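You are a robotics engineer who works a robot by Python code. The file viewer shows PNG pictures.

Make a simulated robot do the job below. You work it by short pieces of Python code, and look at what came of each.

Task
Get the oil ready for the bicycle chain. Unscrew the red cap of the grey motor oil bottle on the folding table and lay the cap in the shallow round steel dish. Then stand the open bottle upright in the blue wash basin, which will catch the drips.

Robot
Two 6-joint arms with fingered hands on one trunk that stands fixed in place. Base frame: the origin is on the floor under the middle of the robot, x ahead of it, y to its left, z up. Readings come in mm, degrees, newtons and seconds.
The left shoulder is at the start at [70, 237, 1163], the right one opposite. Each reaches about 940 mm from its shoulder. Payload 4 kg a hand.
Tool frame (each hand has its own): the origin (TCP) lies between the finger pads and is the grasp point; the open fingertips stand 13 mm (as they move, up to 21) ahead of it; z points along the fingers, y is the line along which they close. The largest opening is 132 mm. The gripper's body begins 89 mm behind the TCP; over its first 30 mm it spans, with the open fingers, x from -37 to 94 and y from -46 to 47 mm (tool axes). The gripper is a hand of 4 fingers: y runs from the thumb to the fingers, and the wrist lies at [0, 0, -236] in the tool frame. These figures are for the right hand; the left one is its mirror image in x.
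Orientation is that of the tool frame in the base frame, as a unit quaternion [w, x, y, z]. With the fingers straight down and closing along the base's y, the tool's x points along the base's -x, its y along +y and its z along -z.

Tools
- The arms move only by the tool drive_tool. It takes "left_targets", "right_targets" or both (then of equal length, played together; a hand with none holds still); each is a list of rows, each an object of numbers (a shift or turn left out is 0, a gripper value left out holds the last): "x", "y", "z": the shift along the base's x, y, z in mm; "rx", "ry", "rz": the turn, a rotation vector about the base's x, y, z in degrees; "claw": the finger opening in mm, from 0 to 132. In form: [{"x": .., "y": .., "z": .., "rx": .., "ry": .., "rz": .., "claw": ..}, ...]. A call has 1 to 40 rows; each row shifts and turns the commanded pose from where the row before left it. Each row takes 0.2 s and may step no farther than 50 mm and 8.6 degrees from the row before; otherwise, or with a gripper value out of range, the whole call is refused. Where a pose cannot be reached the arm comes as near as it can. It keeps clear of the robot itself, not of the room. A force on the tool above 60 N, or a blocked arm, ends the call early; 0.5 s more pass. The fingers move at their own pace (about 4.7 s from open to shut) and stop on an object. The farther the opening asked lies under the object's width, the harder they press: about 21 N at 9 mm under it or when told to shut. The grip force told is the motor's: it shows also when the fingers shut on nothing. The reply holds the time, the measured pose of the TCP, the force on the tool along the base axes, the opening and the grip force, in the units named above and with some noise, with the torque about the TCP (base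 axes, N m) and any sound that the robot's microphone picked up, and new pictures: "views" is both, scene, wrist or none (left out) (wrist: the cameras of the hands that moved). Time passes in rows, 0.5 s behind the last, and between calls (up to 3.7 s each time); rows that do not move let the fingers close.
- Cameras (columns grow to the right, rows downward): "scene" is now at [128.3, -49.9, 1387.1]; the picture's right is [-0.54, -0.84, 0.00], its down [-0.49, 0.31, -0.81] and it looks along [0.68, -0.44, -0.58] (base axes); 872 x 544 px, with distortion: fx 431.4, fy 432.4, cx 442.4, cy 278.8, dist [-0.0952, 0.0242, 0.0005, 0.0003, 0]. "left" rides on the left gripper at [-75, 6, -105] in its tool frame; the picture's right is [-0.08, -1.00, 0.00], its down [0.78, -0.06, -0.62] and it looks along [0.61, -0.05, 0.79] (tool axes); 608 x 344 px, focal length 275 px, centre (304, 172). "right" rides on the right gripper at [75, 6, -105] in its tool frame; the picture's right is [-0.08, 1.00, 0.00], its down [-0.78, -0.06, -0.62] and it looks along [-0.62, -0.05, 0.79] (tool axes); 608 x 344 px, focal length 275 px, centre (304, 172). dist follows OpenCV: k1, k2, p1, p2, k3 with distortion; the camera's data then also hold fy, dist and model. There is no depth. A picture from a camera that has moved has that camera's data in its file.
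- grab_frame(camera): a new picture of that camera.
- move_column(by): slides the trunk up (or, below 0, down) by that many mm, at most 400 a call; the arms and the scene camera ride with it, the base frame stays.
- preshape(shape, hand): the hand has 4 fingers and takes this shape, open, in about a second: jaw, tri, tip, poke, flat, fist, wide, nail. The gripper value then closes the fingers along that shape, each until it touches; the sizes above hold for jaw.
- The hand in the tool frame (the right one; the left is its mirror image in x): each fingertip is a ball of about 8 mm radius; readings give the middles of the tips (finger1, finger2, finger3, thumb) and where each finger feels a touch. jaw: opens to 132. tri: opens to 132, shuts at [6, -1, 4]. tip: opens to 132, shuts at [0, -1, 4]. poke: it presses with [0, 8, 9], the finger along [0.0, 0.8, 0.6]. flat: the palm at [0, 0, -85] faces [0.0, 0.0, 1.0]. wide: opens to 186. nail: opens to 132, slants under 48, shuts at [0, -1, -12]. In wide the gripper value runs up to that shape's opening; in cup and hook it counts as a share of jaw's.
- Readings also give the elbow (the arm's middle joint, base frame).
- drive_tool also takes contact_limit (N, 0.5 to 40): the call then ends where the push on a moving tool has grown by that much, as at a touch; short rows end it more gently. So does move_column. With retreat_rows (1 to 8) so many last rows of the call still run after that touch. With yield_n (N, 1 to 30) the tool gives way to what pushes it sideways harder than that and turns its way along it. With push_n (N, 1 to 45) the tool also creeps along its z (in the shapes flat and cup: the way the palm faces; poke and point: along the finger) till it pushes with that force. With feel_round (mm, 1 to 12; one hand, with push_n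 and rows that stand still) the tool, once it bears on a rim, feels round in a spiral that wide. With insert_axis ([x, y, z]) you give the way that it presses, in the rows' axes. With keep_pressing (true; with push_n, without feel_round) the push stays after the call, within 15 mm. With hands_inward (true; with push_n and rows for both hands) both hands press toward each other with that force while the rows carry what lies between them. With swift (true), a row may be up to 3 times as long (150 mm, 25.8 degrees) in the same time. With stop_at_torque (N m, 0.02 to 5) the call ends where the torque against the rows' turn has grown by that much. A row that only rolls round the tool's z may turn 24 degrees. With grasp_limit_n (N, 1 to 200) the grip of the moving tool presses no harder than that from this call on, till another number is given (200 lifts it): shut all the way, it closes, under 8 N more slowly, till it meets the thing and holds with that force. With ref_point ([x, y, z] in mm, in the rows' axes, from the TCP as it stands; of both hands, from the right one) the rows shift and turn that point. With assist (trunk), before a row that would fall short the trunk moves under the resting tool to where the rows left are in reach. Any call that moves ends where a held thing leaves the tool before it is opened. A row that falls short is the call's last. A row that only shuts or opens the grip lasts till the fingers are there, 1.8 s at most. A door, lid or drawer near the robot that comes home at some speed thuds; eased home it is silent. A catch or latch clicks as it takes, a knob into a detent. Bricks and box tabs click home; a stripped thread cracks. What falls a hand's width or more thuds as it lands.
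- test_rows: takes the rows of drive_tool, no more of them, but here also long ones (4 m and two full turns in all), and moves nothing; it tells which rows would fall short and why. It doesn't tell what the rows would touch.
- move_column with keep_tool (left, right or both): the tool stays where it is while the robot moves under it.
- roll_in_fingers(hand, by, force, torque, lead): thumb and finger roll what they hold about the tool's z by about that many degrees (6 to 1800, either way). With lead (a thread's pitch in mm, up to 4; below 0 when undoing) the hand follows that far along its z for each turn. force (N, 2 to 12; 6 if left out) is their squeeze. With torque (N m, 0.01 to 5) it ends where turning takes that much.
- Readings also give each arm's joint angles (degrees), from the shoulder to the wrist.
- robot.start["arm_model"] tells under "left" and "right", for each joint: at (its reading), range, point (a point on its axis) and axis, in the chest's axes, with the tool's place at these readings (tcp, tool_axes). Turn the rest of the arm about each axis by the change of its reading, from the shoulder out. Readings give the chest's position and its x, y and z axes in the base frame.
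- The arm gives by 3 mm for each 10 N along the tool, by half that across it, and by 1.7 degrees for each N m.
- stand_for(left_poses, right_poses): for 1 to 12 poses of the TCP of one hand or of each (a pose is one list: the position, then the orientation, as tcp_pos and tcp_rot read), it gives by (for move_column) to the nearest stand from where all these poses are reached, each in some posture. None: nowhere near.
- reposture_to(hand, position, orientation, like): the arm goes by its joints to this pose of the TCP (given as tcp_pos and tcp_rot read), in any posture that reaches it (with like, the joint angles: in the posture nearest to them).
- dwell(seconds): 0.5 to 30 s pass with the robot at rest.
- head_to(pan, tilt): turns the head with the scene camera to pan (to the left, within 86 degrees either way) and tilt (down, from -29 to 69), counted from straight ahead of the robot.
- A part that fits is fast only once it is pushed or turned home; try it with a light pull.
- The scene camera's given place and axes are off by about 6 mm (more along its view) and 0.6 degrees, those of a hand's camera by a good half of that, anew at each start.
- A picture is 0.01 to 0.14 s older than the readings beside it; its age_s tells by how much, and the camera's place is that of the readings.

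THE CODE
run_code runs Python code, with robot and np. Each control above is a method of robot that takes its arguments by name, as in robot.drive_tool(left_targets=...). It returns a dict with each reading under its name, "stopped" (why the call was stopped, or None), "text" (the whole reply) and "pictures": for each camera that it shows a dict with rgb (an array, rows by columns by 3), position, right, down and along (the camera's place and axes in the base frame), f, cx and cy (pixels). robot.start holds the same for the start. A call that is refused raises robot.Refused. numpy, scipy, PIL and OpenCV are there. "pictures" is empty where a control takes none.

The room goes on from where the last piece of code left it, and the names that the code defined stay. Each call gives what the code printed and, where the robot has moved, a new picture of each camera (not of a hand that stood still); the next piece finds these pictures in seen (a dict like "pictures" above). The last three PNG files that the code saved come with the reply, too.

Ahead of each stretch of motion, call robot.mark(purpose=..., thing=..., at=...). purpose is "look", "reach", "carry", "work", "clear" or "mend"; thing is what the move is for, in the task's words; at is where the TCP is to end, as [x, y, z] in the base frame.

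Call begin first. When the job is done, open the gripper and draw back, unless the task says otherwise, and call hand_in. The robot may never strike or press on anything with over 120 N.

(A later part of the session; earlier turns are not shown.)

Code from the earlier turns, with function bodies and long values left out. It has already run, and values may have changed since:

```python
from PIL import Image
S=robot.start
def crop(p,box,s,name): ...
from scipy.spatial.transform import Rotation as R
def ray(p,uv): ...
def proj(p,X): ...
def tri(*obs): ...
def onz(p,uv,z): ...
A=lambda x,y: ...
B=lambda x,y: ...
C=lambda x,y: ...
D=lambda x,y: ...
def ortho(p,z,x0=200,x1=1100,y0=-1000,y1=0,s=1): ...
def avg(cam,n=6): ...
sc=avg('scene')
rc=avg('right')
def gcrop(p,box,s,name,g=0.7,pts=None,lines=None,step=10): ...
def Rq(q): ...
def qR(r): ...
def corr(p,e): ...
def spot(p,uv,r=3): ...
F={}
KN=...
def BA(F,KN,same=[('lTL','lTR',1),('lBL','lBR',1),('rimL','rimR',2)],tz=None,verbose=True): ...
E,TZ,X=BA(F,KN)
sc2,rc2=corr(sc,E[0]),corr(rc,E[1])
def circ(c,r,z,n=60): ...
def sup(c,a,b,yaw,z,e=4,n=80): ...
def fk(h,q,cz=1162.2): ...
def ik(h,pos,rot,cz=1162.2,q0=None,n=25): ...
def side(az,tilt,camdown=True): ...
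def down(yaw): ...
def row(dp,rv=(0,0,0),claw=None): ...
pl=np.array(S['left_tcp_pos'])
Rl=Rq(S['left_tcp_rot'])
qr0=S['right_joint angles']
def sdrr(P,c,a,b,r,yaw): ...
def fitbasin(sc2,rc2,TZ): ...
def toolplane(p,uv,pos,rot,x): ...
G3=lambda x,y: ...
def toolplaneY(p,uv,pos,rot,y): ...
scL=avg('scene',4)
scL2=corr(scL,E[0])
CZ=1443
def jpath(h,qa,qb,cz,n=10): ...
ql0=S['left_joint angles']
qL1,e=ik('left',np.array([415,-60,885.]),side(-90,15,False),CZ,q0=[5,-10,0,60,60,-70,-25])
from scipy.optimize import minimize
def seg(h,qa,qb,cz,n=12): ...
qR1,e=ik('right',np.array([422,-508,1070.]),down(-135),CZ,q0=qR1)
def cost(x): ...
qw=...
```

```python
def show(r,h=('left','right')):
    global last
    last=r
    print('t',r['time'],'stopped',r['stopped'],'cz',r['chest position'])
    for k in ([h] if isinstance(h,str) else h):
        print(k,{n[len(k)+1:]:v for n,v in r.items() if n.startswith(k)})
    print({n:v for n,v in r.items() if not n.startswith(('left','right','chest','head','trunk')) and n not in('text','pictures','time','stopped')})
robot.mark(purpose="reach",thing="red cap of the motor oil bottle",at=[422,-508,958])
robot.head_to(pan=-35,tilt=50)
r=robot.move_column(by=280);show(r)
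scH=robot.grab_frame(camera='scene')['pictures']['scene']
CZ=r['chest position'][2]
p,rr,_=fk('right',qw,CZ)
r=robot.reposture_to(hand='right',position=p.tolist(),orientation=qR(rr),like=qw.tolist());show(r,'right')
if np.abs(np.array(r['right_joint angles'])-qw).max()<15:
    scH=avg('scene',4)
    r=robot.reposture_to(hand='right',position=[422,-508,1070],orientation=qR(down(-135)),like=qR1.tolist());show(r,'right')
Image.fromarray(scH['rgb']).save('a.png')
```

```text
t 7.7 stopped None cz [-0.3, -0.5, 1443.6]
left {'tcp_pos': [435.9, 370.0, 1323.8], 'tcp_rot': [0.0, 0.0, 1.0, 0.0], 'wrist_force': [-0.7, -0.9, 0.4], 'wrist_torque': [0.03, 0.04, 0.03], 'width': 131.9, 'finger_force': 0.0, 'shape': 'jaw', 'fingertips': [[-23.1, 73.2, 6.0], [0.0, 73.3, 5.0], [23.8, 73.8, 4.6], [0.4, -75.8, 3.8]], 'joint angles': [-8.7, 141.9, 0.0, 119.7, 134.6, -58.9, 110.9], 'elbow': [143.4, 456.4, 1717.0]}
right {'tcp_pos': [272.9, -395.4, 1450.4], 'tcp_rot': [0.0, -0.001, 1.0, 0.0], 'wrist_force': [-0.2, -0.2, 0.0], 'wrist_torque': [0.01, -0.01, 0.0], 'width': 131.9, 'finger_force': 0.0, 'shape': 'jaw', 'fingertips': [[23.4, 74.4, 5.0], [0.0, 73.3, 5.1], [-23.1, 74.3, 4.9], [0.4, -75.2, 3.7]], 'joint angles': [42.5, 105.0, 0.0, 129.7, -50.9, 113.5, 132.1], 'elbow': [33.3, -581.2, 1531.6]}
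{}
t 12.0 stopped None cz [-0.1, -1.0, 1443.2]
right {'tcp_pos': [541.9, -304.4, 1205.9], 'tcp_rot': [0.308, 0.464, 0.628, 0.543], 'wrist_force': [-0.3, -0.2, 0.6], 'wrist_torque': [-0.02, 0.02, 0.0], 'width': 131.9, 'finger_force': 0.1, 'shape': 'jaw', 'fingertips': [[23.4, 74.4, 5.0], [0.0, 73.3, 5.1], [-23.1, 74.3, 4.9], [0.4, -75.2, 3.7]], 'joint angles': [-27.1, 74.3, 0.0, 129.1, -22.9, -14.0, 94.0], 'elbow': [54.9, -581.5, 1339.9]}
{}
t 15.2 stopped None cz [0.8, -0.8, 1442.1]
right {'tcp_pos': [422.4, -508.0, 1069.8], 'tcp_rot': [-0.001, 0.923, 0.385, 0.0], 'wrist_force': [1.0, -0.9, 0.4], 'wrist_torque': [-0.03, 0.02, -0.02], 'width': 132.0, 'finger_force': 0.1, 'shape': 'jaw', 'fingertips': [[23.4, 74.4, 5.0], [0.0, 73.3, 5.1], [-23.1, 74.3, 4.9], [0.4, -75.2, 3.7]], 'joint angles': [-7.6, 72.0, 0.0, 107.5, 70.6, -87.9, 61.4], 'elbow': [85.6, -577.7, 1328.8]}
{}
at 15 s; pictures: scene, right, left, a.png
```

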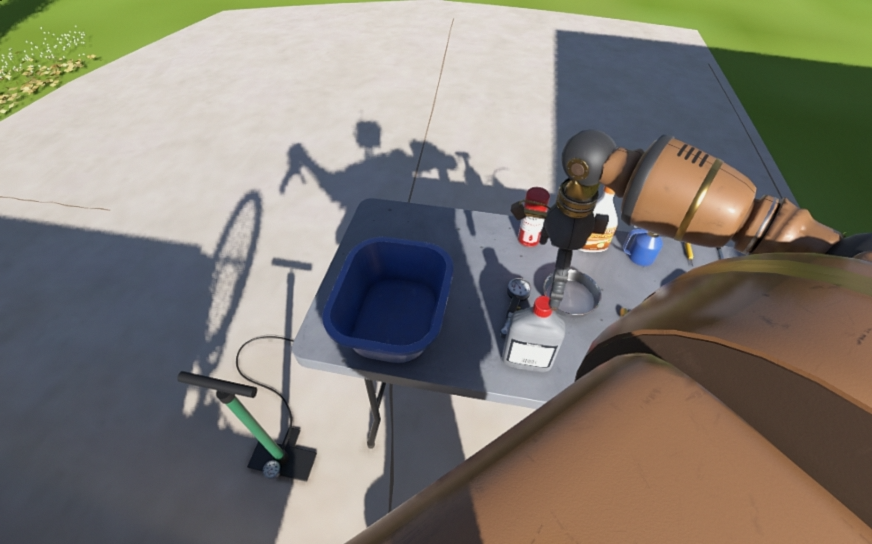

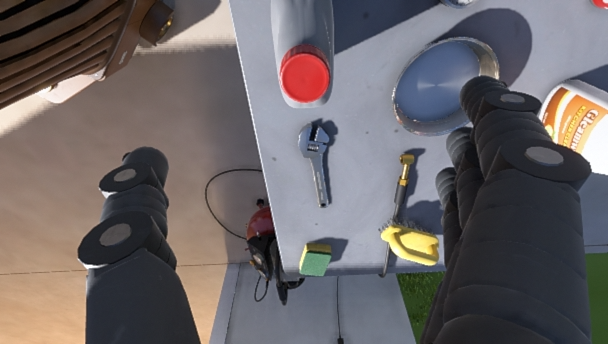

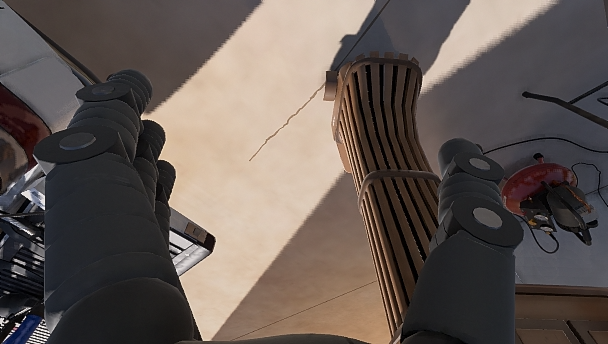

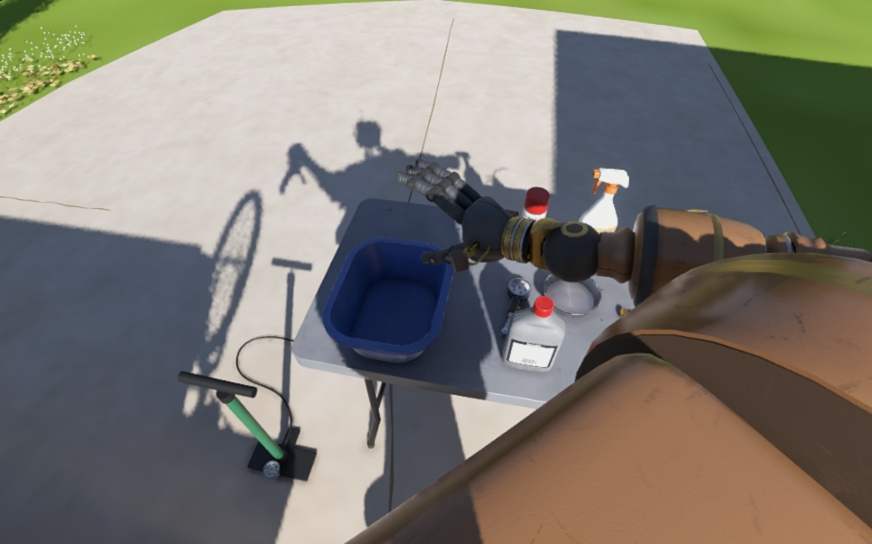

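```python
s3=avg('scene');r3=avg('right')
pts=np.array(list(X.values()))
c=X['cap']
L=[circ(c,19,c[2]),circ(c,19,c[2]-21)]
gcrop(corr(r3,E[1]),(255,0,515,190),5,'a.png',g=1,pts=pts,lines=L)
gcrop(corr(s3,E[0]),(485,255,625,385),8,'b.png',g=1,pts=pts,lines=L)
gcrop(corr(s3,E[0]),(290,190,510,380),5,'c.png',g=.8,pts=pts)
for n in X: print(n,proj(corr(r3,E[1]),X[n])[0],proj(corr(s3,E[0]),X[n])[0])
```

```text
t1 [394.9 133.7] [601.1 320.3]
t2 [365.9 135.3] [601.8 337.1]
t3 [ 1664.4 -1754.1] [389.9 210.6]
t4 [  48.3 -978.9] [343.1 361.1]
t5 [ 777.4 -326.2] [458.5 229.9]
t6 [ 411.5 -152.1] [469.  308.3]
cap [303.3  81. ] [543.6 303.6]
gauge [463.  -15.1] [519.2 287.9]
lTL [273.2  -0.7] [512.8 341.9]
lTR [284.3  86.7] [554.1 348.4]
lBR [286.3  66.4] [547.  367.3]
lBL [278.3  -8.7] [507.8 360.8]
rimL [ -1864.7 -11656.7] [323.  319.7]
rimR [ 581.1 -385.8] [451.1 261. ]
at 15 s; pictures: a.png, b.png, c.png
```

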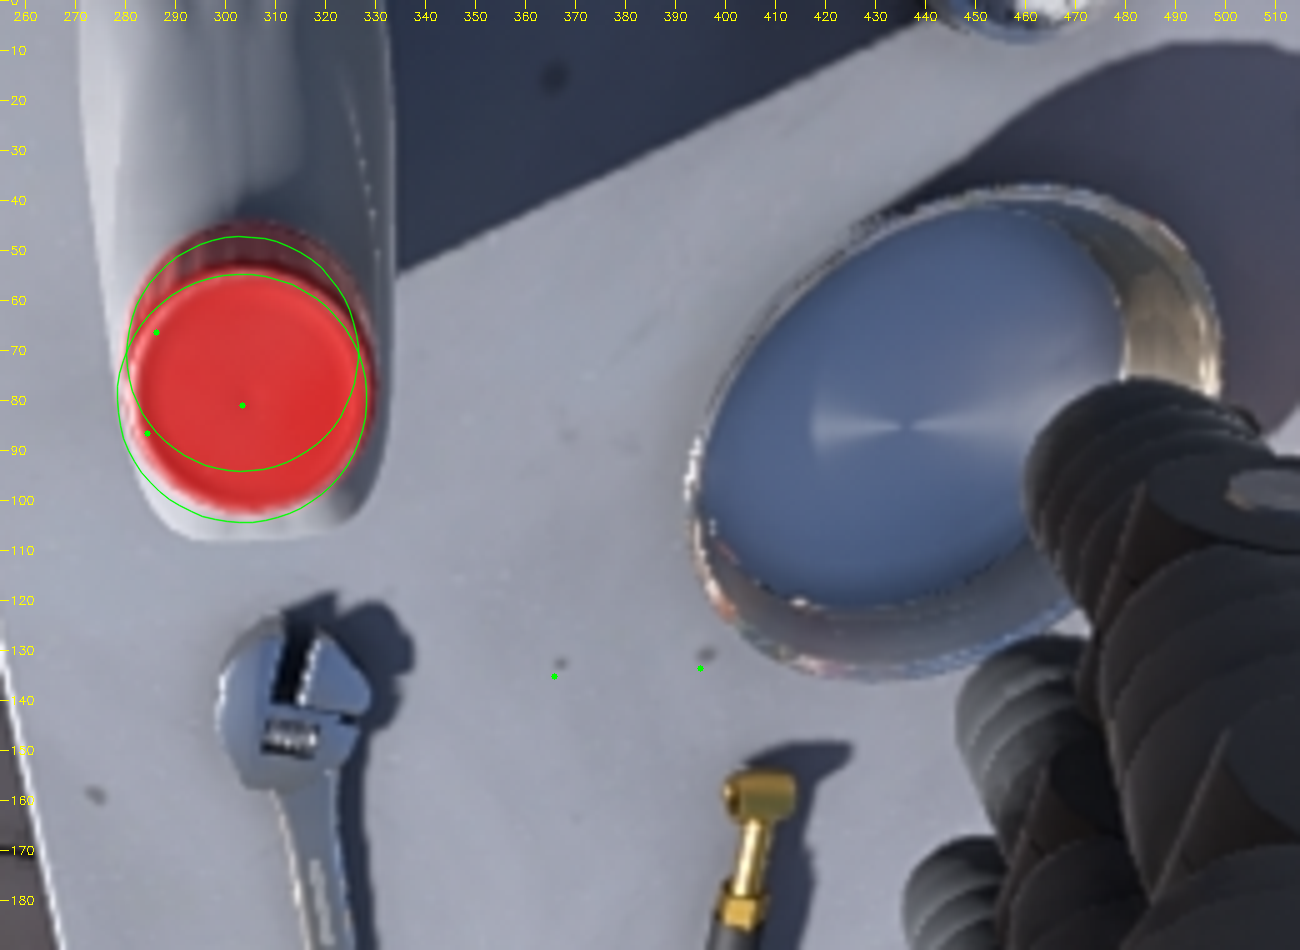

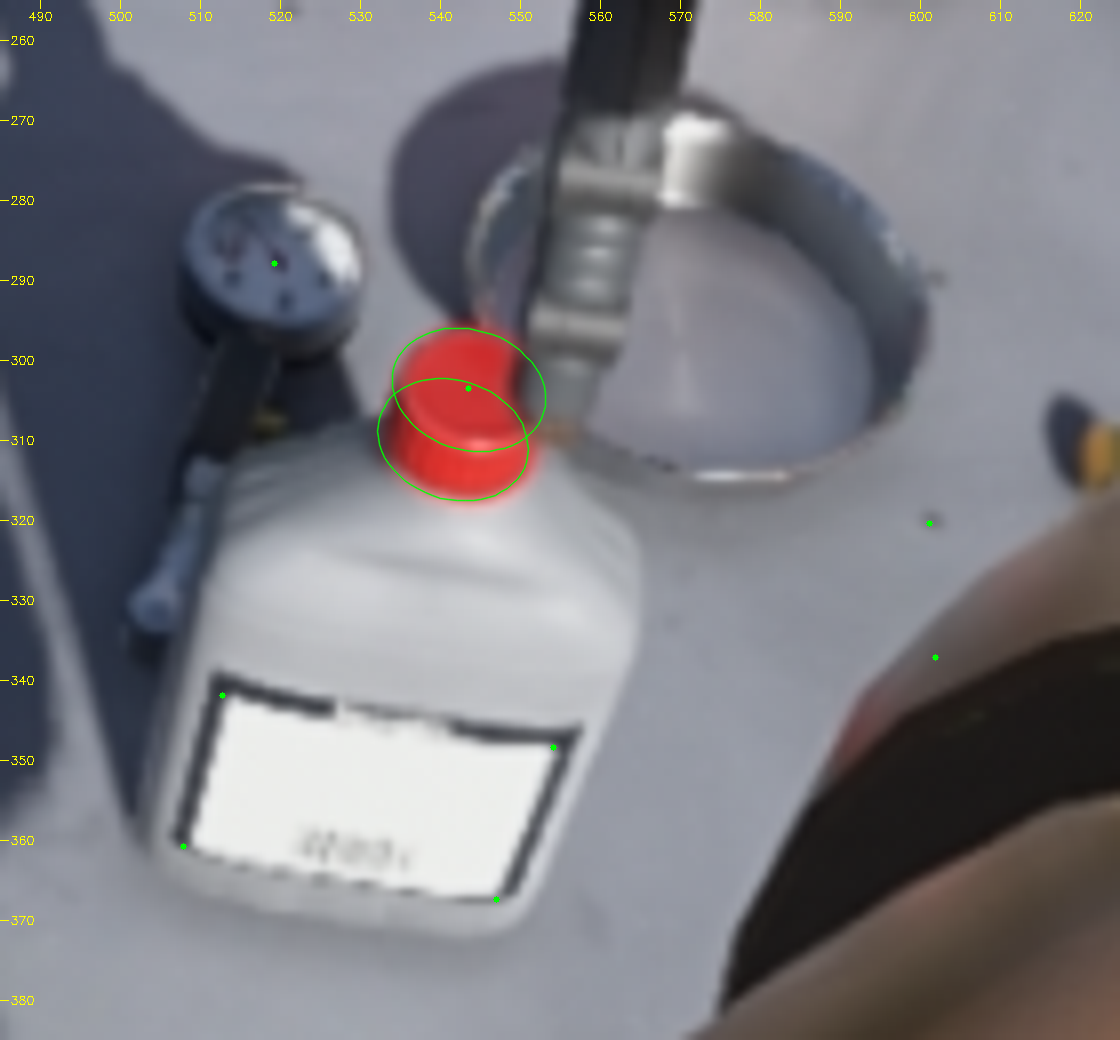

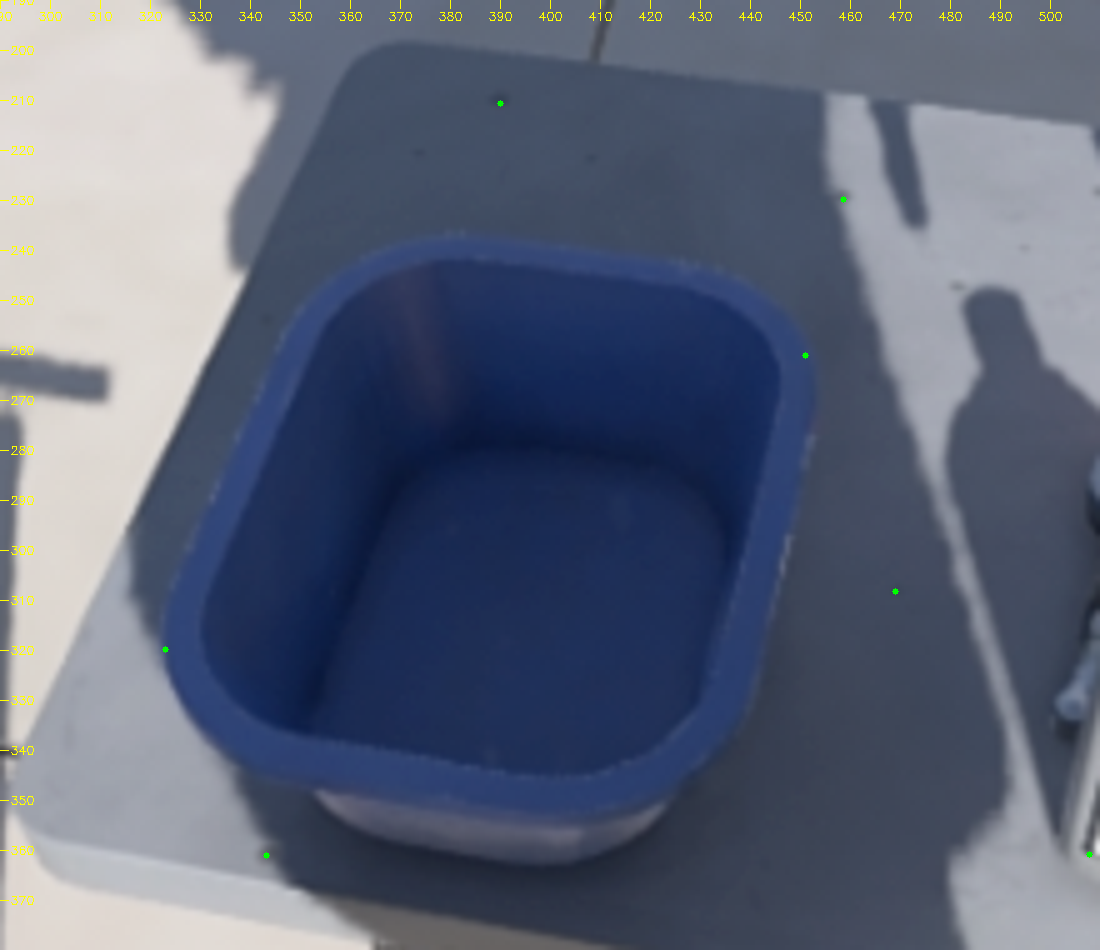

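```python
F['cap']+=[('right',r3,(305.0,79.0)),('scene',s3,(543.8,303.2))]
F['t1']+=[('right',r3,spot(r3,(396.4,131))),('scene',s3,spot(s3,(601.5,320),2))]
F['t2']+=[('right',r3,spot(r3,(367,132.6)))]
for n,uv in (('t3',(389.9,210)),('t6',(469,308))): F[n]+=[('scene',s3,spot(s3,uv,2))]
for n,uv in (('lTL',(512.7,341.8)),('lTR',(554.3,348.2)),('lBR',(547.2,367.5)),('lBL',(508.2,360.9))): F[n]+=[('scene',s3,uv)]
F['dish']=[('right',r3,(436.2,85.3)),('right',rc,B(423,497))]
Y=onz(corr(r3,E[1]),(274,159),745);print(Y,proj(rc2,Y),proj(sc2,Y))
KN+=[('scene',scL,uv,pl+Rl.apply(t),1.5) for uv,t in (((361.8,338),[23,74,5]),((375.3,331),[0,74,5]),((387.5,323.8),[-23,74,5]),((457.3,381),[0,-76,4]))]
E,TZ,X=BA(F,KN)
sc2,rc2,s32,r32=corr(sc,E[0]),corr(rc,E[1]),corr(s3,E[0]),corr(r3,E[1])
BAS=fitbasin(sc2,rc2,TZ)
def rrect(c,a,b,r,yaw,z):
    P=[]
    for k,(sx,sy) in enumerate(((1,1),(-1,1),(-1,-1),(1,-1))):
        for t in np.radians(np.linspace(90*k,90*k+90,12)): P.append([sx*(a-r)+r*np.cos(t),sy*(b-r)+r*np.sin(t),0])
    P.append(P[0]);return R.from_euler('z',yaw,degrees=True).apply(P)+[c[0],c[1],z]
BL=[rrect(BAS[:2],*BAS[4:7],BAS[2],BAS[3]),rrect(BAS[:2],*BAS[7:10],BAS[2],BAS[3]),rrect(BAS[:2],*BAS[10:13],BAS[2],TZ+4)]
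c=X['cap']
L=[circ(c,19,c[2]),circ(c,19,c[2]-21),sup(c,56,31,45,TZ+3),sup(c,56,31,45,TZ+150),circ(X['dish'],75,TZ+30),circ(X['dish'],65,TZ+3)]
gcrop(r32,(255,0,515,190),5,'a.png',g=1,lines=L)
gcrop(s32,(485,255,625,385),8,'b.png',g=1,lines=L)
gcrop(s32,(290,190,510,380),5,'c.png',g=.8,lines=BL)
```

```text
[ 211.3 -614.8  745. ] [[162.5 -19.4]] [[699.6 470.1]]
[[1.88, -3.84, 0.62, 0.09, -0.08, -0.69], [-0.22, -0.54, 1.57, -0.22, -0.02, 0.13], [-0.0, -0.0, 0.0, -0.0, 0.0, 0.0]] table 741.5915595161549 2.5117041066177928 cost 7.97884427936566
t1 [ 399.8 -746.5  741.5] [0.9 1.8 2.5] [[0.0, -0.0], [0.1, 0.1], [0.0, 0.3], [-0.2, 0.1]]
t2 [ 363.4 -709.4  741.6] [0.9 1.6 2.5] [[0.1, 0.1], [0.1, 0.1], [0.1, 0.1]]
t3 [1071.9 -507.4  741.6] [3.7 2.4 2.6] [[0.0, -0.1], [-0.0, 0.0], [-0.1, 0.1]]
t4 [ 665.7 -145.7  741.6] [2.5 1.3 2.5] [[-0.1, 0.1], [-0.2, -0.0]]
t5 [ 877.4 -636.1  741.6] [2.9 2.4 2.6] [[-0.0, -0.1], [-0.0, -0.1]]
t6 [ 622.8 -486.9  741.6] [1.6 1.3 2.5] [[0.2, 0.1], [-0.0, 0.0], [-0.2, -0.0]]
cap [ 423.6 -508.3  965.8] [0.6 0.6 1.5] [[0.1, 0.0], [-0.1, 0.2], [-0.0, -0.1], [0.2, 0.2]]
gauge [ 590.6 -627.4  761.5] [3.4 3.2 4.9] [[0.1, 0.4], [0.0, 0.5]]
lTL [ 436.6 -458.4  851.2] [1.5 1.2 2.5] [[-0.8, -0.1], [-0.2, -0.3], [0.2, -0.0]]
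lTR [ 373.5 -522.   850.9] [1.1 1.4 2.5] [[0.1, -0.2], [0.2, -0.0], [0.1, 0.1]]
lBR [ 371.7 -520.8  770.9] [1.1 1.4 2.9] [[0.0, 0.0], [0.1, -0.1], [0.1, -0.2]]
lBL [ 435.8 -457.6  771. ] [1.4 1.2 2.8] [[-0.2, -0.1], [-0.1, -0.6], [-0.0, -0.2]]
rimL [ 712.9 -141.9  860. ] [5.6 2.1 4.6] [[-0.2, 0.6], [-0.5, 0.5]]
rimR [ 697.8 -479.2  859.6] [5.7 3.5 4.8] [[0.4, -0.7], [0.6, -0.3]]
dish [ 493.  -720.1  752.2] [1.2 2.6 4. ] [[-0.0, -0.0], [-0.0, 0.0]]
[[0.1, -0.5], [-0.7, -0.1], [0.2, 0.0], [-0.5, 0.0], [0.5, 0.8], [-0.4, 0.1], [-0.5, 0.1], [2.0, -0.5]]
[ 704.7 -310.6  -44.1  860.5  166.2  135.7   89.   146.9  118.7   71.
  122.9   90.8   67. ] 6.338337644158926
at 15 s; pictures: a.png, b.png, c.png
```

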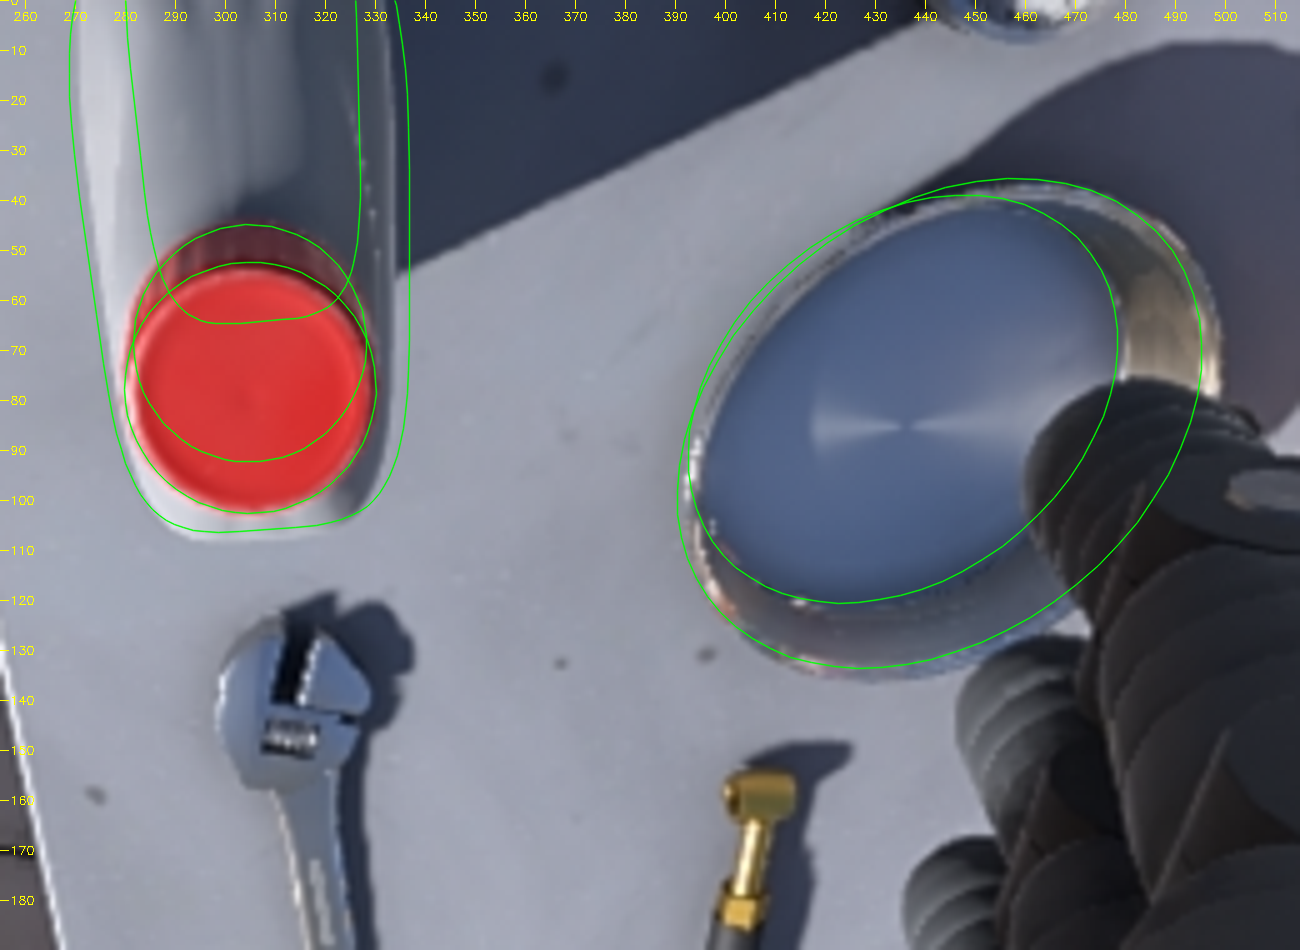

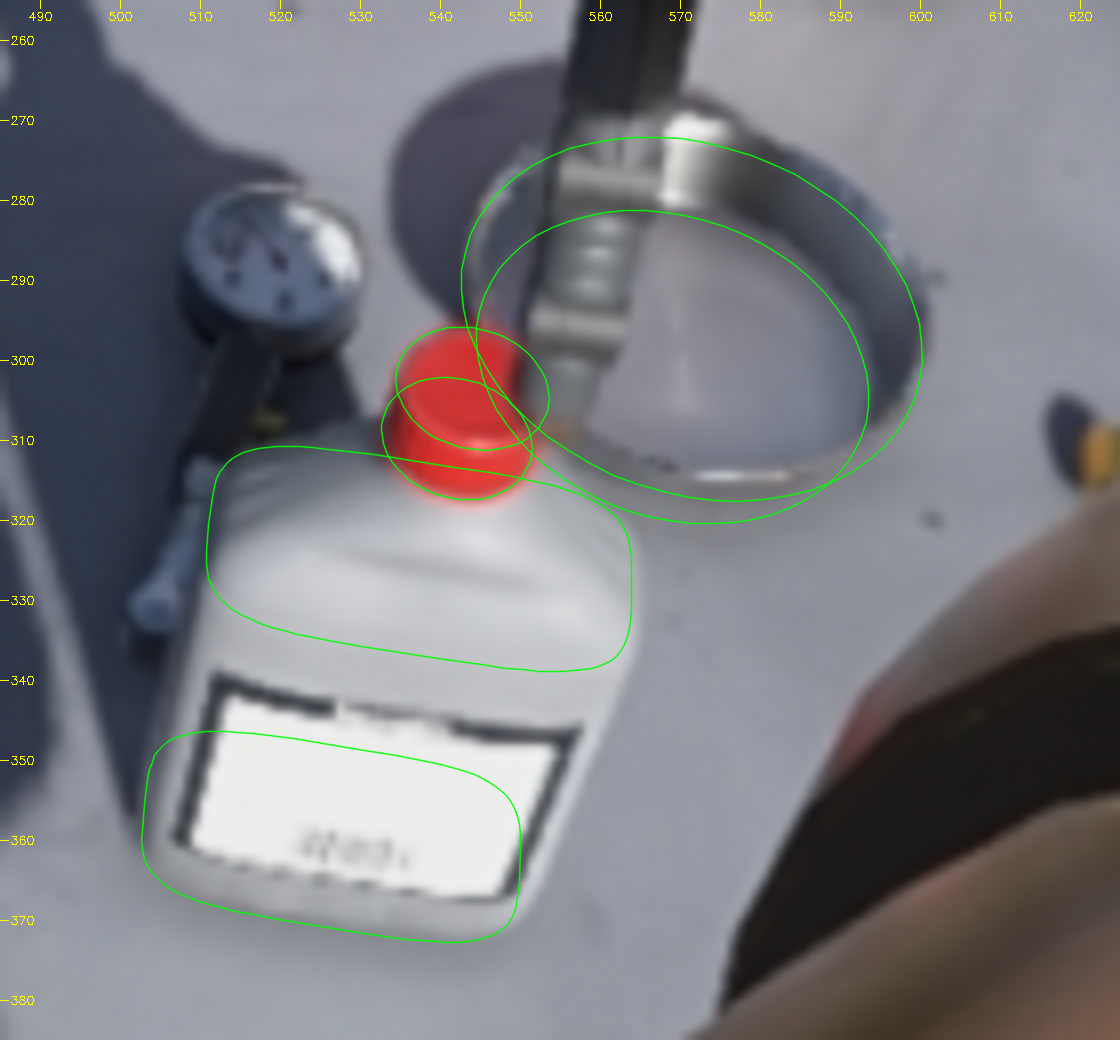

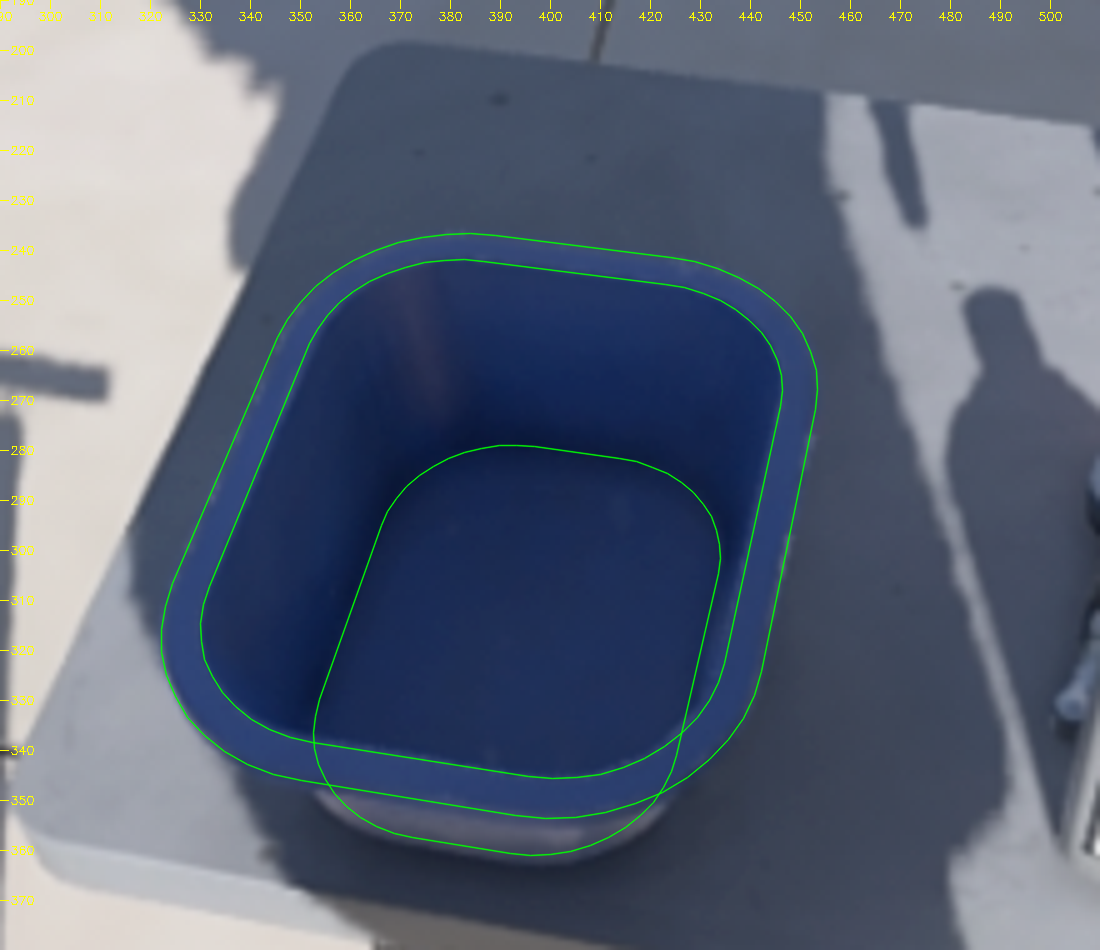

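```python
cmd={'right':[np.array([422,-508,1070.]),down(-135)]}
def ease(n):
    t=np.linspace(0,1,n+1);return np.diff(0.5*t+0.5*(3*t**2-2*t**3))
def line(h,P,rot=None,n=None,claw=None,v=30,w=6,start=None):
    p0,r0=start or cmd[h];dp=np.array(P,float)-p0;rv=np.zeros(3) if rot is None else (rot*r0.inv()).as_rotvec(degrees=True)
    n=n or int(max(1,np.ceil(np.linalg.norm(dp)/v),np.ceil(np.linalg.norm(rv)/w)))
    return [row(dp*s,rv*s,claw) for s in ease(n)]
def endof(h,rows,start=None):
    p,r=start or cmd[h];p=p.copy()
    for d in rows:
        p=p+[d.get(k,0) for k in 'xyz'];r=R.from_rotvec([d.get(k,0) for k in('rx','ry','rz')],degrees=True)*r
    return [p,r]
def drive(left=None,right=None,**kw):
    a={}
    if left:a['left_targets']=left
    if right:a['right_targets']=right
    r=robot.drive_tool(**a,**kw)
    for h,rows in(('left',left),('right',right)):
        if rows: cmd[h]=endof(h,rows) if not r['stopped'] else [np.array(r[h+'_tcp_pos']),Rq(r[h+'_tcp_rot'])]
    return r
robot.mark(purpose="reach",thing="red cap of the motor oil bottle",at=[424,-509,960])
r=drive(right=line('right',[424.2,-508.9,966],n=11,claw=56));show(r,'right')
```

```text
t 17.7 stopped None cz [0.8, -0.7, 1442.0]
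right {'tcp_pos': [424.7, -507.7, 965.1], 'tcp_rot': [0.001, 0.923, 0.385, 0.001], 'wrist_force': [1.0, 0.1, 0.4], 'wrist_torque': [0.02, 0.0, -0.03], 'width': 56.1, 'finger_force': 0.0, 'shape': 'jaw', 'fingertips': [[22.4, 36.0, 4.7], [0.0, 35.7, 4.6], [-22.6, 36.5, 4.5], [-0.3, -38.4, 3.6]], 'joint angles': [-5.2, 52.7, 0.0, 97.9, 52.4, -89.5, 51.0], 'elbow': [81.9, -520.9, 1221.7], "joints allow a turn about the tool's z of": [120.0, -220.0]}
{}
at 18 s; pictures: scene, right
```

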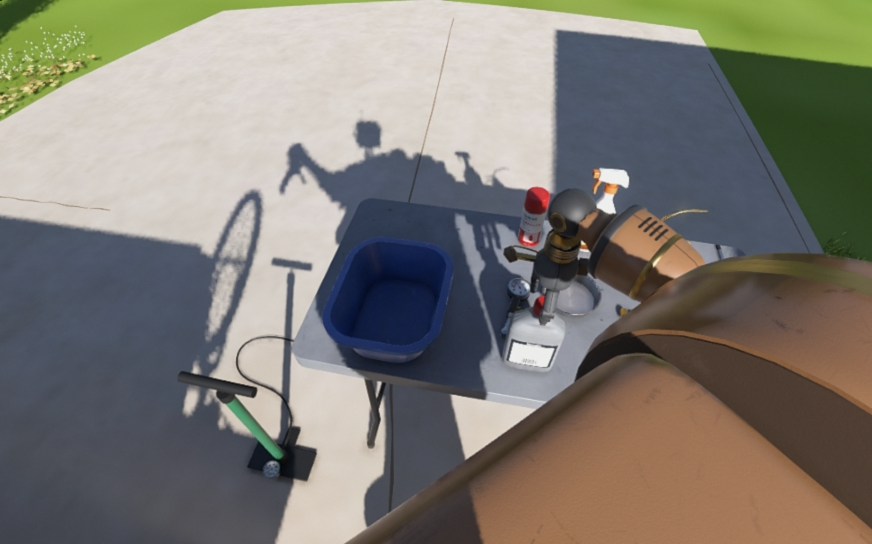

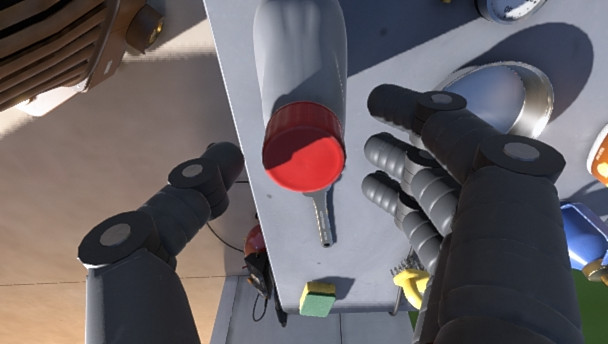

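```python
r4=avg('right',4);r42=corr(r4,E[1])
P=np.array(last['right_tcp_pos']);Rr4=Rq(last['right_tcp_rot'])
gcrop(r42,(180,60,440,230),5,'a.png',g=.8,lines=L[:2],pts=P+Rr4.apply(last['right_fingertips']))
for n,uv,x in (('f1 pip',(521,151),32),('f1 dip',(441,99),31.2),('th pip',(115,234),8.7),('th dip',(193,170),8.2)):
    print(n,toolplane(r42,uv,P,Rr4,x))
print(Rr4.inv().apply(onz(r42,(303.5,161.5),965.8)-P))
```

```text
f1 pip [ 32.   55.2 -48.5]
f1 dip [ 31.2  49.3 -15.2]
th pip [  8.7 -59.  -47.5]
th dip [  8.2 -44.4 -15.3]
[-1.7 -0.1 -0.7]
at 18 s; pictures: a.png
```

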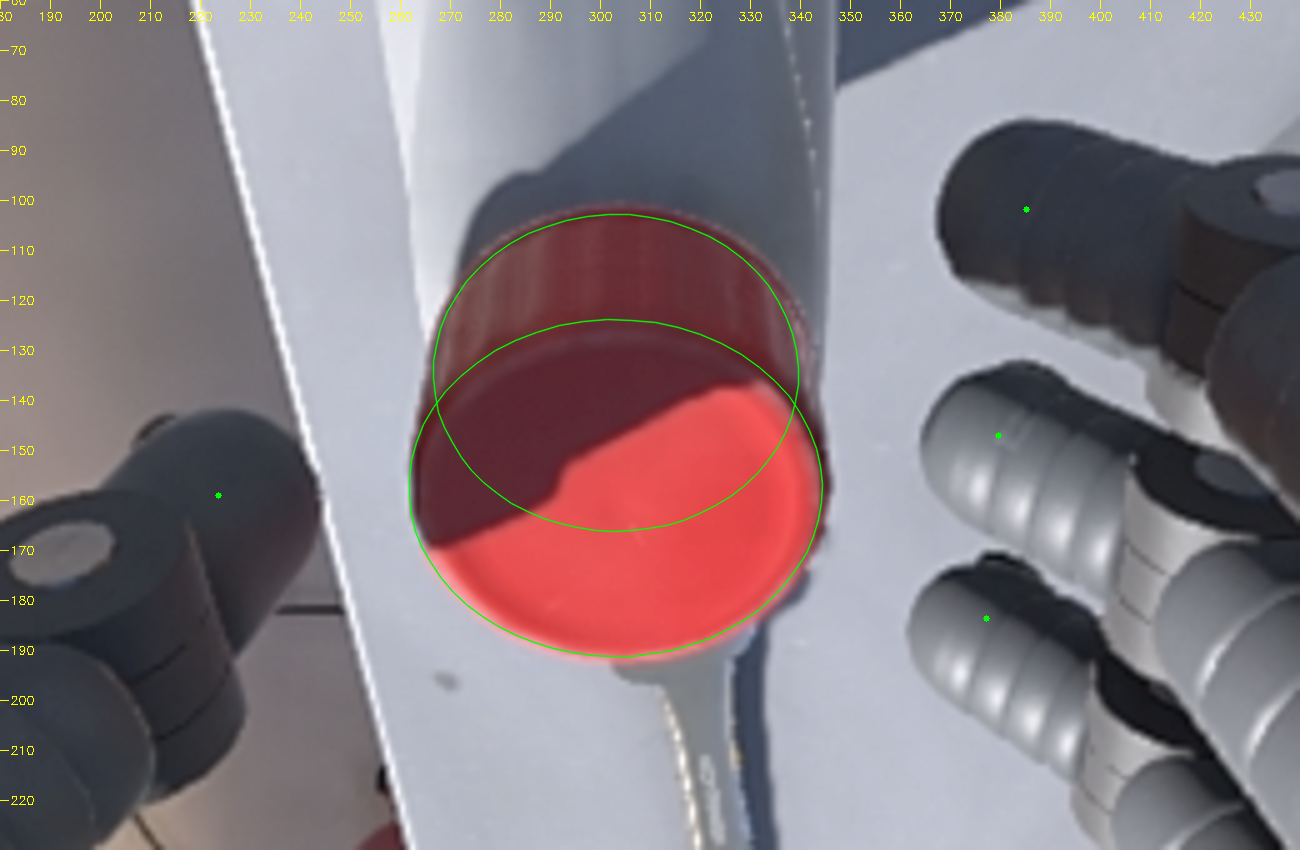

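```python
Z3=(0,0,0)
r=drive(right=[row([0,-1,-3.5],claw=46),row([0,-0.7,-2.5],claw=46),row(Z3,claw=0),row(Z3),row(Z3),row(Z3)]);show(r,'right');print(r['text'])
```

```text
t 22.2 stopped None cz [1.0, -0.8, 1442.0]
right {'tcp_pos': [423.6, -510.7, 959.5], 'tcp_rot': [0.001, 0.923, 0.385, 0.001], 'wrist_force': [0.5, 0.2, 0.9], 'mean force': [0.79, 0.05, -0.03], 'wrist_torque': [0.02, -0.07, 0.02], 'width': 24.8, 'finger_force': 21.3, 'shape': 'jaw', 'fingertips': [[23.0, 11.6, 5.9], [-1.4, 23.4, 5.2], [-23.3, 4.2, 4.8], [-0.4, -28.3, 3.1]], 'touch': [[18.7, 8.1, 4.9], [-0.4, 18.4, 4.7], [-17.2, 3.3, 4.7], [0.1, -21.9, 3.0]], 'joint angles': [-5.5, 52.4, 0.0, 97.2, 52.0, -88.8, 50.5], 'elbow': [80.2, -523.8, 1219.7], "joints allow a turn about the tool's z of": [120.0, -220.0]}
{}
time: 22.2
left_tcp_pos: [436.3, 369.6, 1323.7]
left_tcp_rot: [0.0, 0.0, 1.0, 0.0]
left_wrist_force: [-0.1, 0.2, -0.1]
left_mean force: [0.28, -0.07, -0.12]
left_wrist_torque: [-0.02, -0.01, 0.01]
left_width: 131.9
left_finger_force: 0.1
left_shape: jaw
left_fingertips: [[-23.1, 73.2, 6.0], [0.0, 73.3, 5.0], [23.8, 73.8, 4.6], [0.4, -75.8, 3.8]]
left_joint angles: [-8.6, 141.9, 0.0, 119.7, 134.6, -59.0, 110.9]
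left_elbow: [143.4, 456.4, 1717.0]
right_tcp_pos: [423.6, -510.7, 959.5]
right_tcp_rot: [0.001, 0.923, 0.385, 0.001]
right_wrist_force: [0.5, 0.2, 0.9]
right_mean force: [0.79, 0.05, -0.03]
right_wrist_torque: [0.02, -0.07, 0.02]
right_width: 24.8
right_finger_force: 21.3
right_shape: jaw
right_fingertips: [[23.0, 11.6, 5.9], [-1.4, 23.4, 5.2], [-23.3, 4.2, 4.8], [-0.4, -28.3, 3.1]]
right_touch: [[18.7, 8.1, 4.9], [-0.4, 18.4, 4.7], [-17.2, 3.3, 4.7], [0.1, -21.9, 3.0]]
right_joint angles: [-5.5, 52.4, 0.0, 97.2, 52.0, -88.8, 50.5]
right_elbow: [80.2, -523.8, 1219.7]
right joints allow a turn about the tool's z of: [120.0, -220.0]
trunk travel left (down, up): [-925.0, 15.0]
chest position: [1.0, -0.8, 1442.0]
chest axes: [[1.0, -0.0001, -0.0005], [0.0001, 1.0, 0.0001], [0.0005, -0.0001, 1.0]]
head pan, tilt: [-34.9, 50.0]
at 22 s; pictures: scene, right
```

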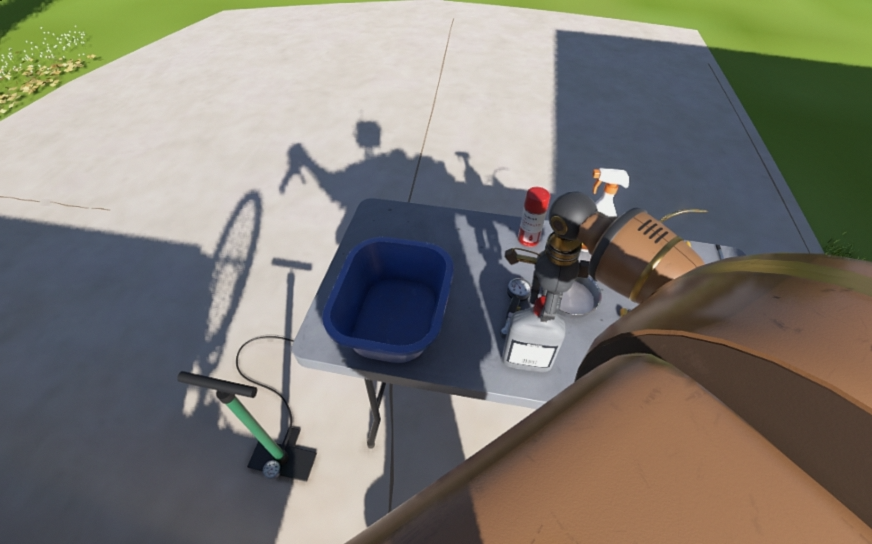

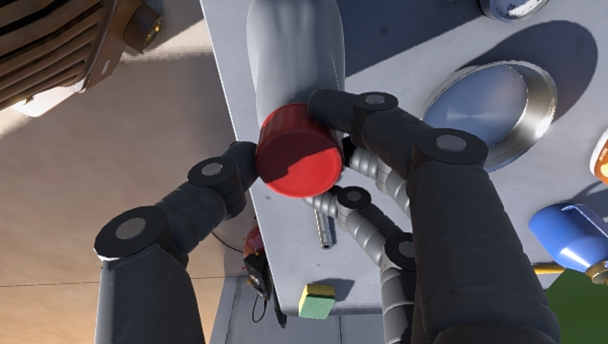

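```python
rg0=seen['right']
robot.mark(purpose="carry",thing="motor oil bottle, to the left hand",at=[410,-190,930])
r=drive(right=line('right',cmd['right'][0]+[0,0,22],n=4));show(r,'right')
```

```text
t 23.5 stopped None cz [0.1, -0.4, 1442.3]
right {'tcp_pos': [422.6, -511.4, 981.5], 'tcp_rot': [0.001, 0.923, 0.385, 0.0], 'wrist_force': [-0.3, -1.0, -8.5], 'wrist_torque': [-0.05, 0.03, 0.05], 'width': 23.8, 'finger_force': 21.1, 'shape': 'jaw', 'fingertips': [[23.0, 11.6, 5.9], [0.4, 23.6, 5.7], [-22.9, 4.5, 4.7], [0.3, -27.1, 3.5]], 'touch': [[18.2, 8.4, 6.2], [1.1, 18.1, 5.0], [-17.1, 3.6, 4.8], [0.0, -20.4, 2.7]], 'joint angles': [-5.9, 55.8, 0.0, 99.8, 55.3, -89.6, 52.8], 'elbow': [79.1, -534.7, 1239.4], "joints allow a turn about the tool's z of": [120.0, -220.0]}
{}
at 23 s; pictures: scene, right
```

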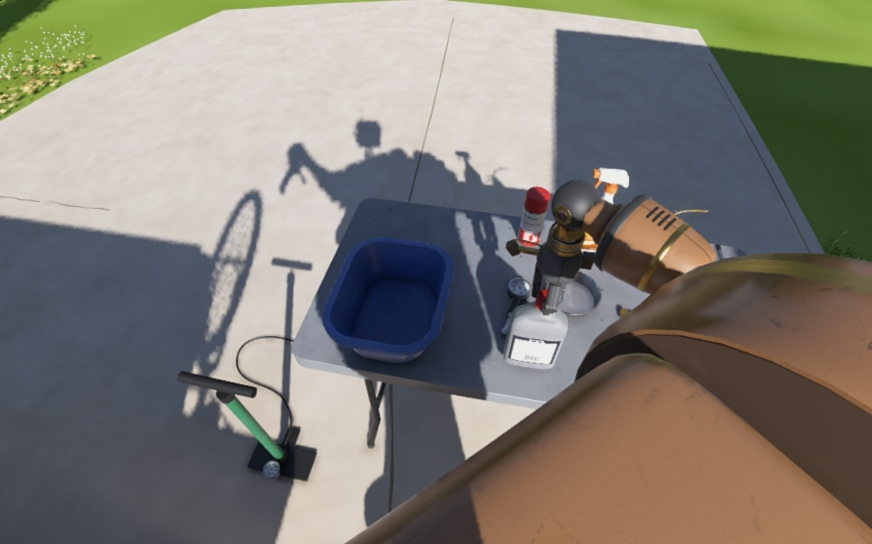

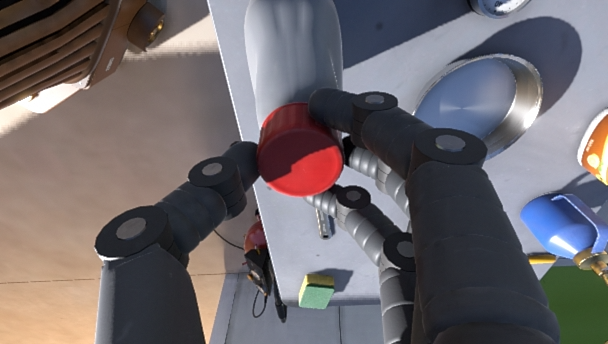

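```python
from scipy.interpolate import CubicSpline,PchipInterpolator
def curve(h,pts,rot=None,n=20,claw=None,start=None,rv=None):
    p0,r0=start or cmd[h];pts=np.array([p0]+[np.array(p,float) for p in pts])
    s=np.r_[0,np.cumsum(np.linalg.norm(np.diff(pts,axis=0),axis=1))];s/=s[-1]
    u=np.r_[0,np.cumsum(ease(n))];P=PchipInterpolator(s,pts)(np.clip(u,0,1))
    if rv is None: rv=np.zeros(3) if rot is None else (rot*r0.inv()).as_rotvec(degrees=True)
    return [row(P[i+1]-P[i],np.array(rv)*(u[i+1]-u[i]),claw) for i in range(n)]
def walk(h,rows,cz,q,start=None,every=2):
    st=start or cmd[h]
    for i,d in enumerate(rows):
        st=endof(h,[d],st);q,e=ik(h,st[0],st[1],cz,q0=q)
        if i%every==every-1 or i==len(rows)-1: print(i,st[0],q,round(e,1))
    return q
e1,e2=onz(s32,(310,362),TZ),onz(s32,(540,401),TZ);print(e1,e2)
te=(e1-e2)/np.linalg.norm(e1-e2);tn=np.array([te[1],-te[0],0]);print(tn,tn@e1)
H=np.array([425,-180,930.])
rows=curve('right',[[392,-410,979],[385,-300,971],H],down(-261),n=24)
qh=walk('right',rows,1442,last['right_joint angles'])
print([round(tn@(endof('right',rows[:i])[0]-e1)) for i in range(2,25,2)])
print(robot.test_rows(right_targets=rows)['text'])
az=-81;RL=side(az,15,False);ua=np.array([np.cos(np.radians(az)),np.sin(np.radians(az)),0])
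GL=H-8*ua+[0,0,-218.5+138];PL=GL-135*ua
for P in (PL,GL): print(P,ik('left',P,RL,1442,q0=qL1))
print(robot.stand_for(left_poses=[list(GL)+qR(RL),list(PL)+qR(RL)])['text'])
print(proj(s32,[H,GL,H-[0,0,218]]))
for cz in (1400,1350,1300,1250): print(cz,ik('left',GL,RL,cz,q0=qL1))
for P in ([680,-255,884],[680,-262,884]):
    print(robot.stand_for(left_poses=[P+qR(side(-90,15,False))])['text'])
```

```text
[707.2 -78.1 741.6] [ 326.7 -464.8  741.6]
[ 0.7 -0.7  0. ] 558.8477652124385
1 [ 416.8 -493.8  981.8] [ -7.2  55.    0.  102.8  54.4 -90.3  62. ] 0.0
3 [ 407.6 -471.1  981.3] [ -8.8  53.9   0.  106.8  53.  -91.3  73.7] 0.0
5 [ 398.6 -443.6  980.3] [ -9.8  51.    0.  111.   50.2 -93.6  86.8] 0.0
7 [ 392.2 -412.2  979.1] [ -9.6  45.7   0.  114.7  45.5 -97.9  99.9] 0.0
9 [ 388.8 -377.5  977.4] [  -8.5   38.     0.   117.7   38.8 -103.4  112. ] 0.0
11 [ 386.2 -340.9  975. ] [  -7.5   28.8    0.   120.    30.3 -108.8  122.7] 0.0
13 [ 385.  -305.2  971.6] [  -6.7   19.1    0.   121.3   20.6 -112.8  131.7] 0.0
15 [ 387.5 -272.3  966. ] [  -6.     9.7    0.   121.1   10.6 -114.7  139.1] 0.0
17 [ 395.3 -242.4  957.3] [  -5.     1.3    0.   119.1    1.5 -114.1  146.1] 0.0
19 [ 405.7 -216.5  947.2] [  -3.9   -5.     0.   116.1   -5.4 -112.1  153.4] 0.0
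21 [ 416.3 -195.5  937.7] [  -2.8   -9.5    0.   112.8  -10.  -109.7  160.6] 0.0
23 [ 425. -180.  930.] [  -1.8  -12.2    0.   110.   -12.8 -107.7  166.6] 0.0
[85, 62, 36, 10, -17, -44, -70, -92, -107, -118, -125, -130]
right hand would fall short: row 23, 24 (row 23: the arm would meet the robot's body; short by 10.0 mm and 3.0 degrees; no clear posture reaches the last pose from here; it does with the tool turned by [15.0, 2.0, 0.0] degrees about the base axes; with assist the robot looks for a place from which the rows are in reach)
right fingertips at the last pose, as now bent (base frame): [[418.0, -204.0, 924.0], [402.0, -184.0, 924.0], [417.0, -158.0, 925.0], [451.0, -176.0, 927.0]]
[402.6 -38.8 849.5] (array([ -4.9,  -5.6,   0. ,  69.6,  74.6, -73.8, -22.4]), np.float64(6.81622110872531e-13))
[ 423.7 -172.1  849.5] (array([  1.8, -18.6,   0. ,  56.8,  64.8, -65. , -25.9]), np.float64(8.59842451225311e-12))
by: None
[[402.6 398.5]
 [402.2 419. ]
 [409.3 441.1]]
1400 (array([ -2.7, -21.1,   0. ,  69.4,  58.9, -69.1, -18.1]), np.float64(3.0972794922587175e-13))
1350 (array([ -5.2, -23. ,   0. ,  79.4,  55.7, -74.7, -11.8]), np.float64(7.398940085755979))
1300 (array([ -4.9, -23. ,   0. ,  85.6,  56.7, -80.7,  -6.7]), np.float64(24.862116474446648))
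1250 (array([ -4. , -23. ,   0. ,  91.4,  57.9, -86.1,  -1. ]), np.float64(41.300182869497554))
by: None
by: None
at 23 s; pictures: scene
```

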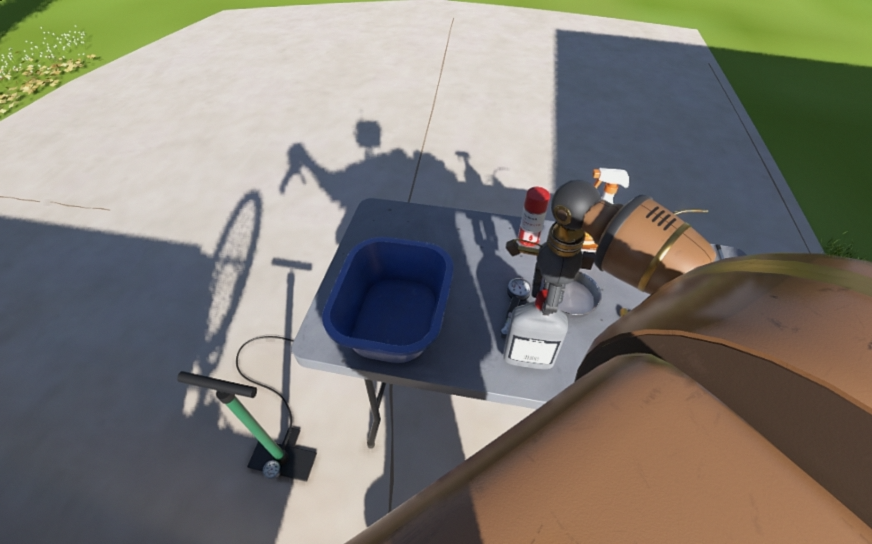

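```python
def sf(h,P,rot):
    r=robot.stand_for(**{h+'_poses':[[float(v) for v in P]+qR(rot)]});return r.get('by',r['text'])
import time
t0=time.time()
for q1 in (0,15,30,45,60,75,90):
    out=[]
    for q2 in (-6,-9,-12,-15,-18,-20,-22):
        p,rr,_=fk('left',[q1,q2,0,30,65,-65,-20],1442)
        out.append((q2,sf('left',p,rr)))
    print(q1,out,round(time.time()-t0))
```

```text
0 [(-6, -100.0), (-9, None), (-12, None), (-15, None), (-18, None), (-20, None), (-22, None)] 0
15 [(-6, -100.0), (-9, None), (-12, None), (-15, None), (-18, None), (-20, None), (-22, None)] 1
30 [(-6, -200.0), (-9, -600.0), (-12, -700.0), (-15, -800.0), (-18, None), (-20, None), (-22, None)] 1
45 [(-6, -300.0), (-9, -300.0), (-12, -300.0), (-15, -400.0), (-18, -500.0), (-20, None), (-22, None)] 2
60 [(-6, None), (-9, None), (-12, None), (-15, None), (-18, None), (-20, None), (-22, None)] 2
75 [(-6, None), (-9, None), (-12, None), (-15, None), (-18, None), (-20, None), (-22, None)] 3
90 [(-6, None), (-9, None), (-12, None), (-15, None), (-18, None), (-20, None), (-22, None)] 3
at 23 s; pictures: scene
```

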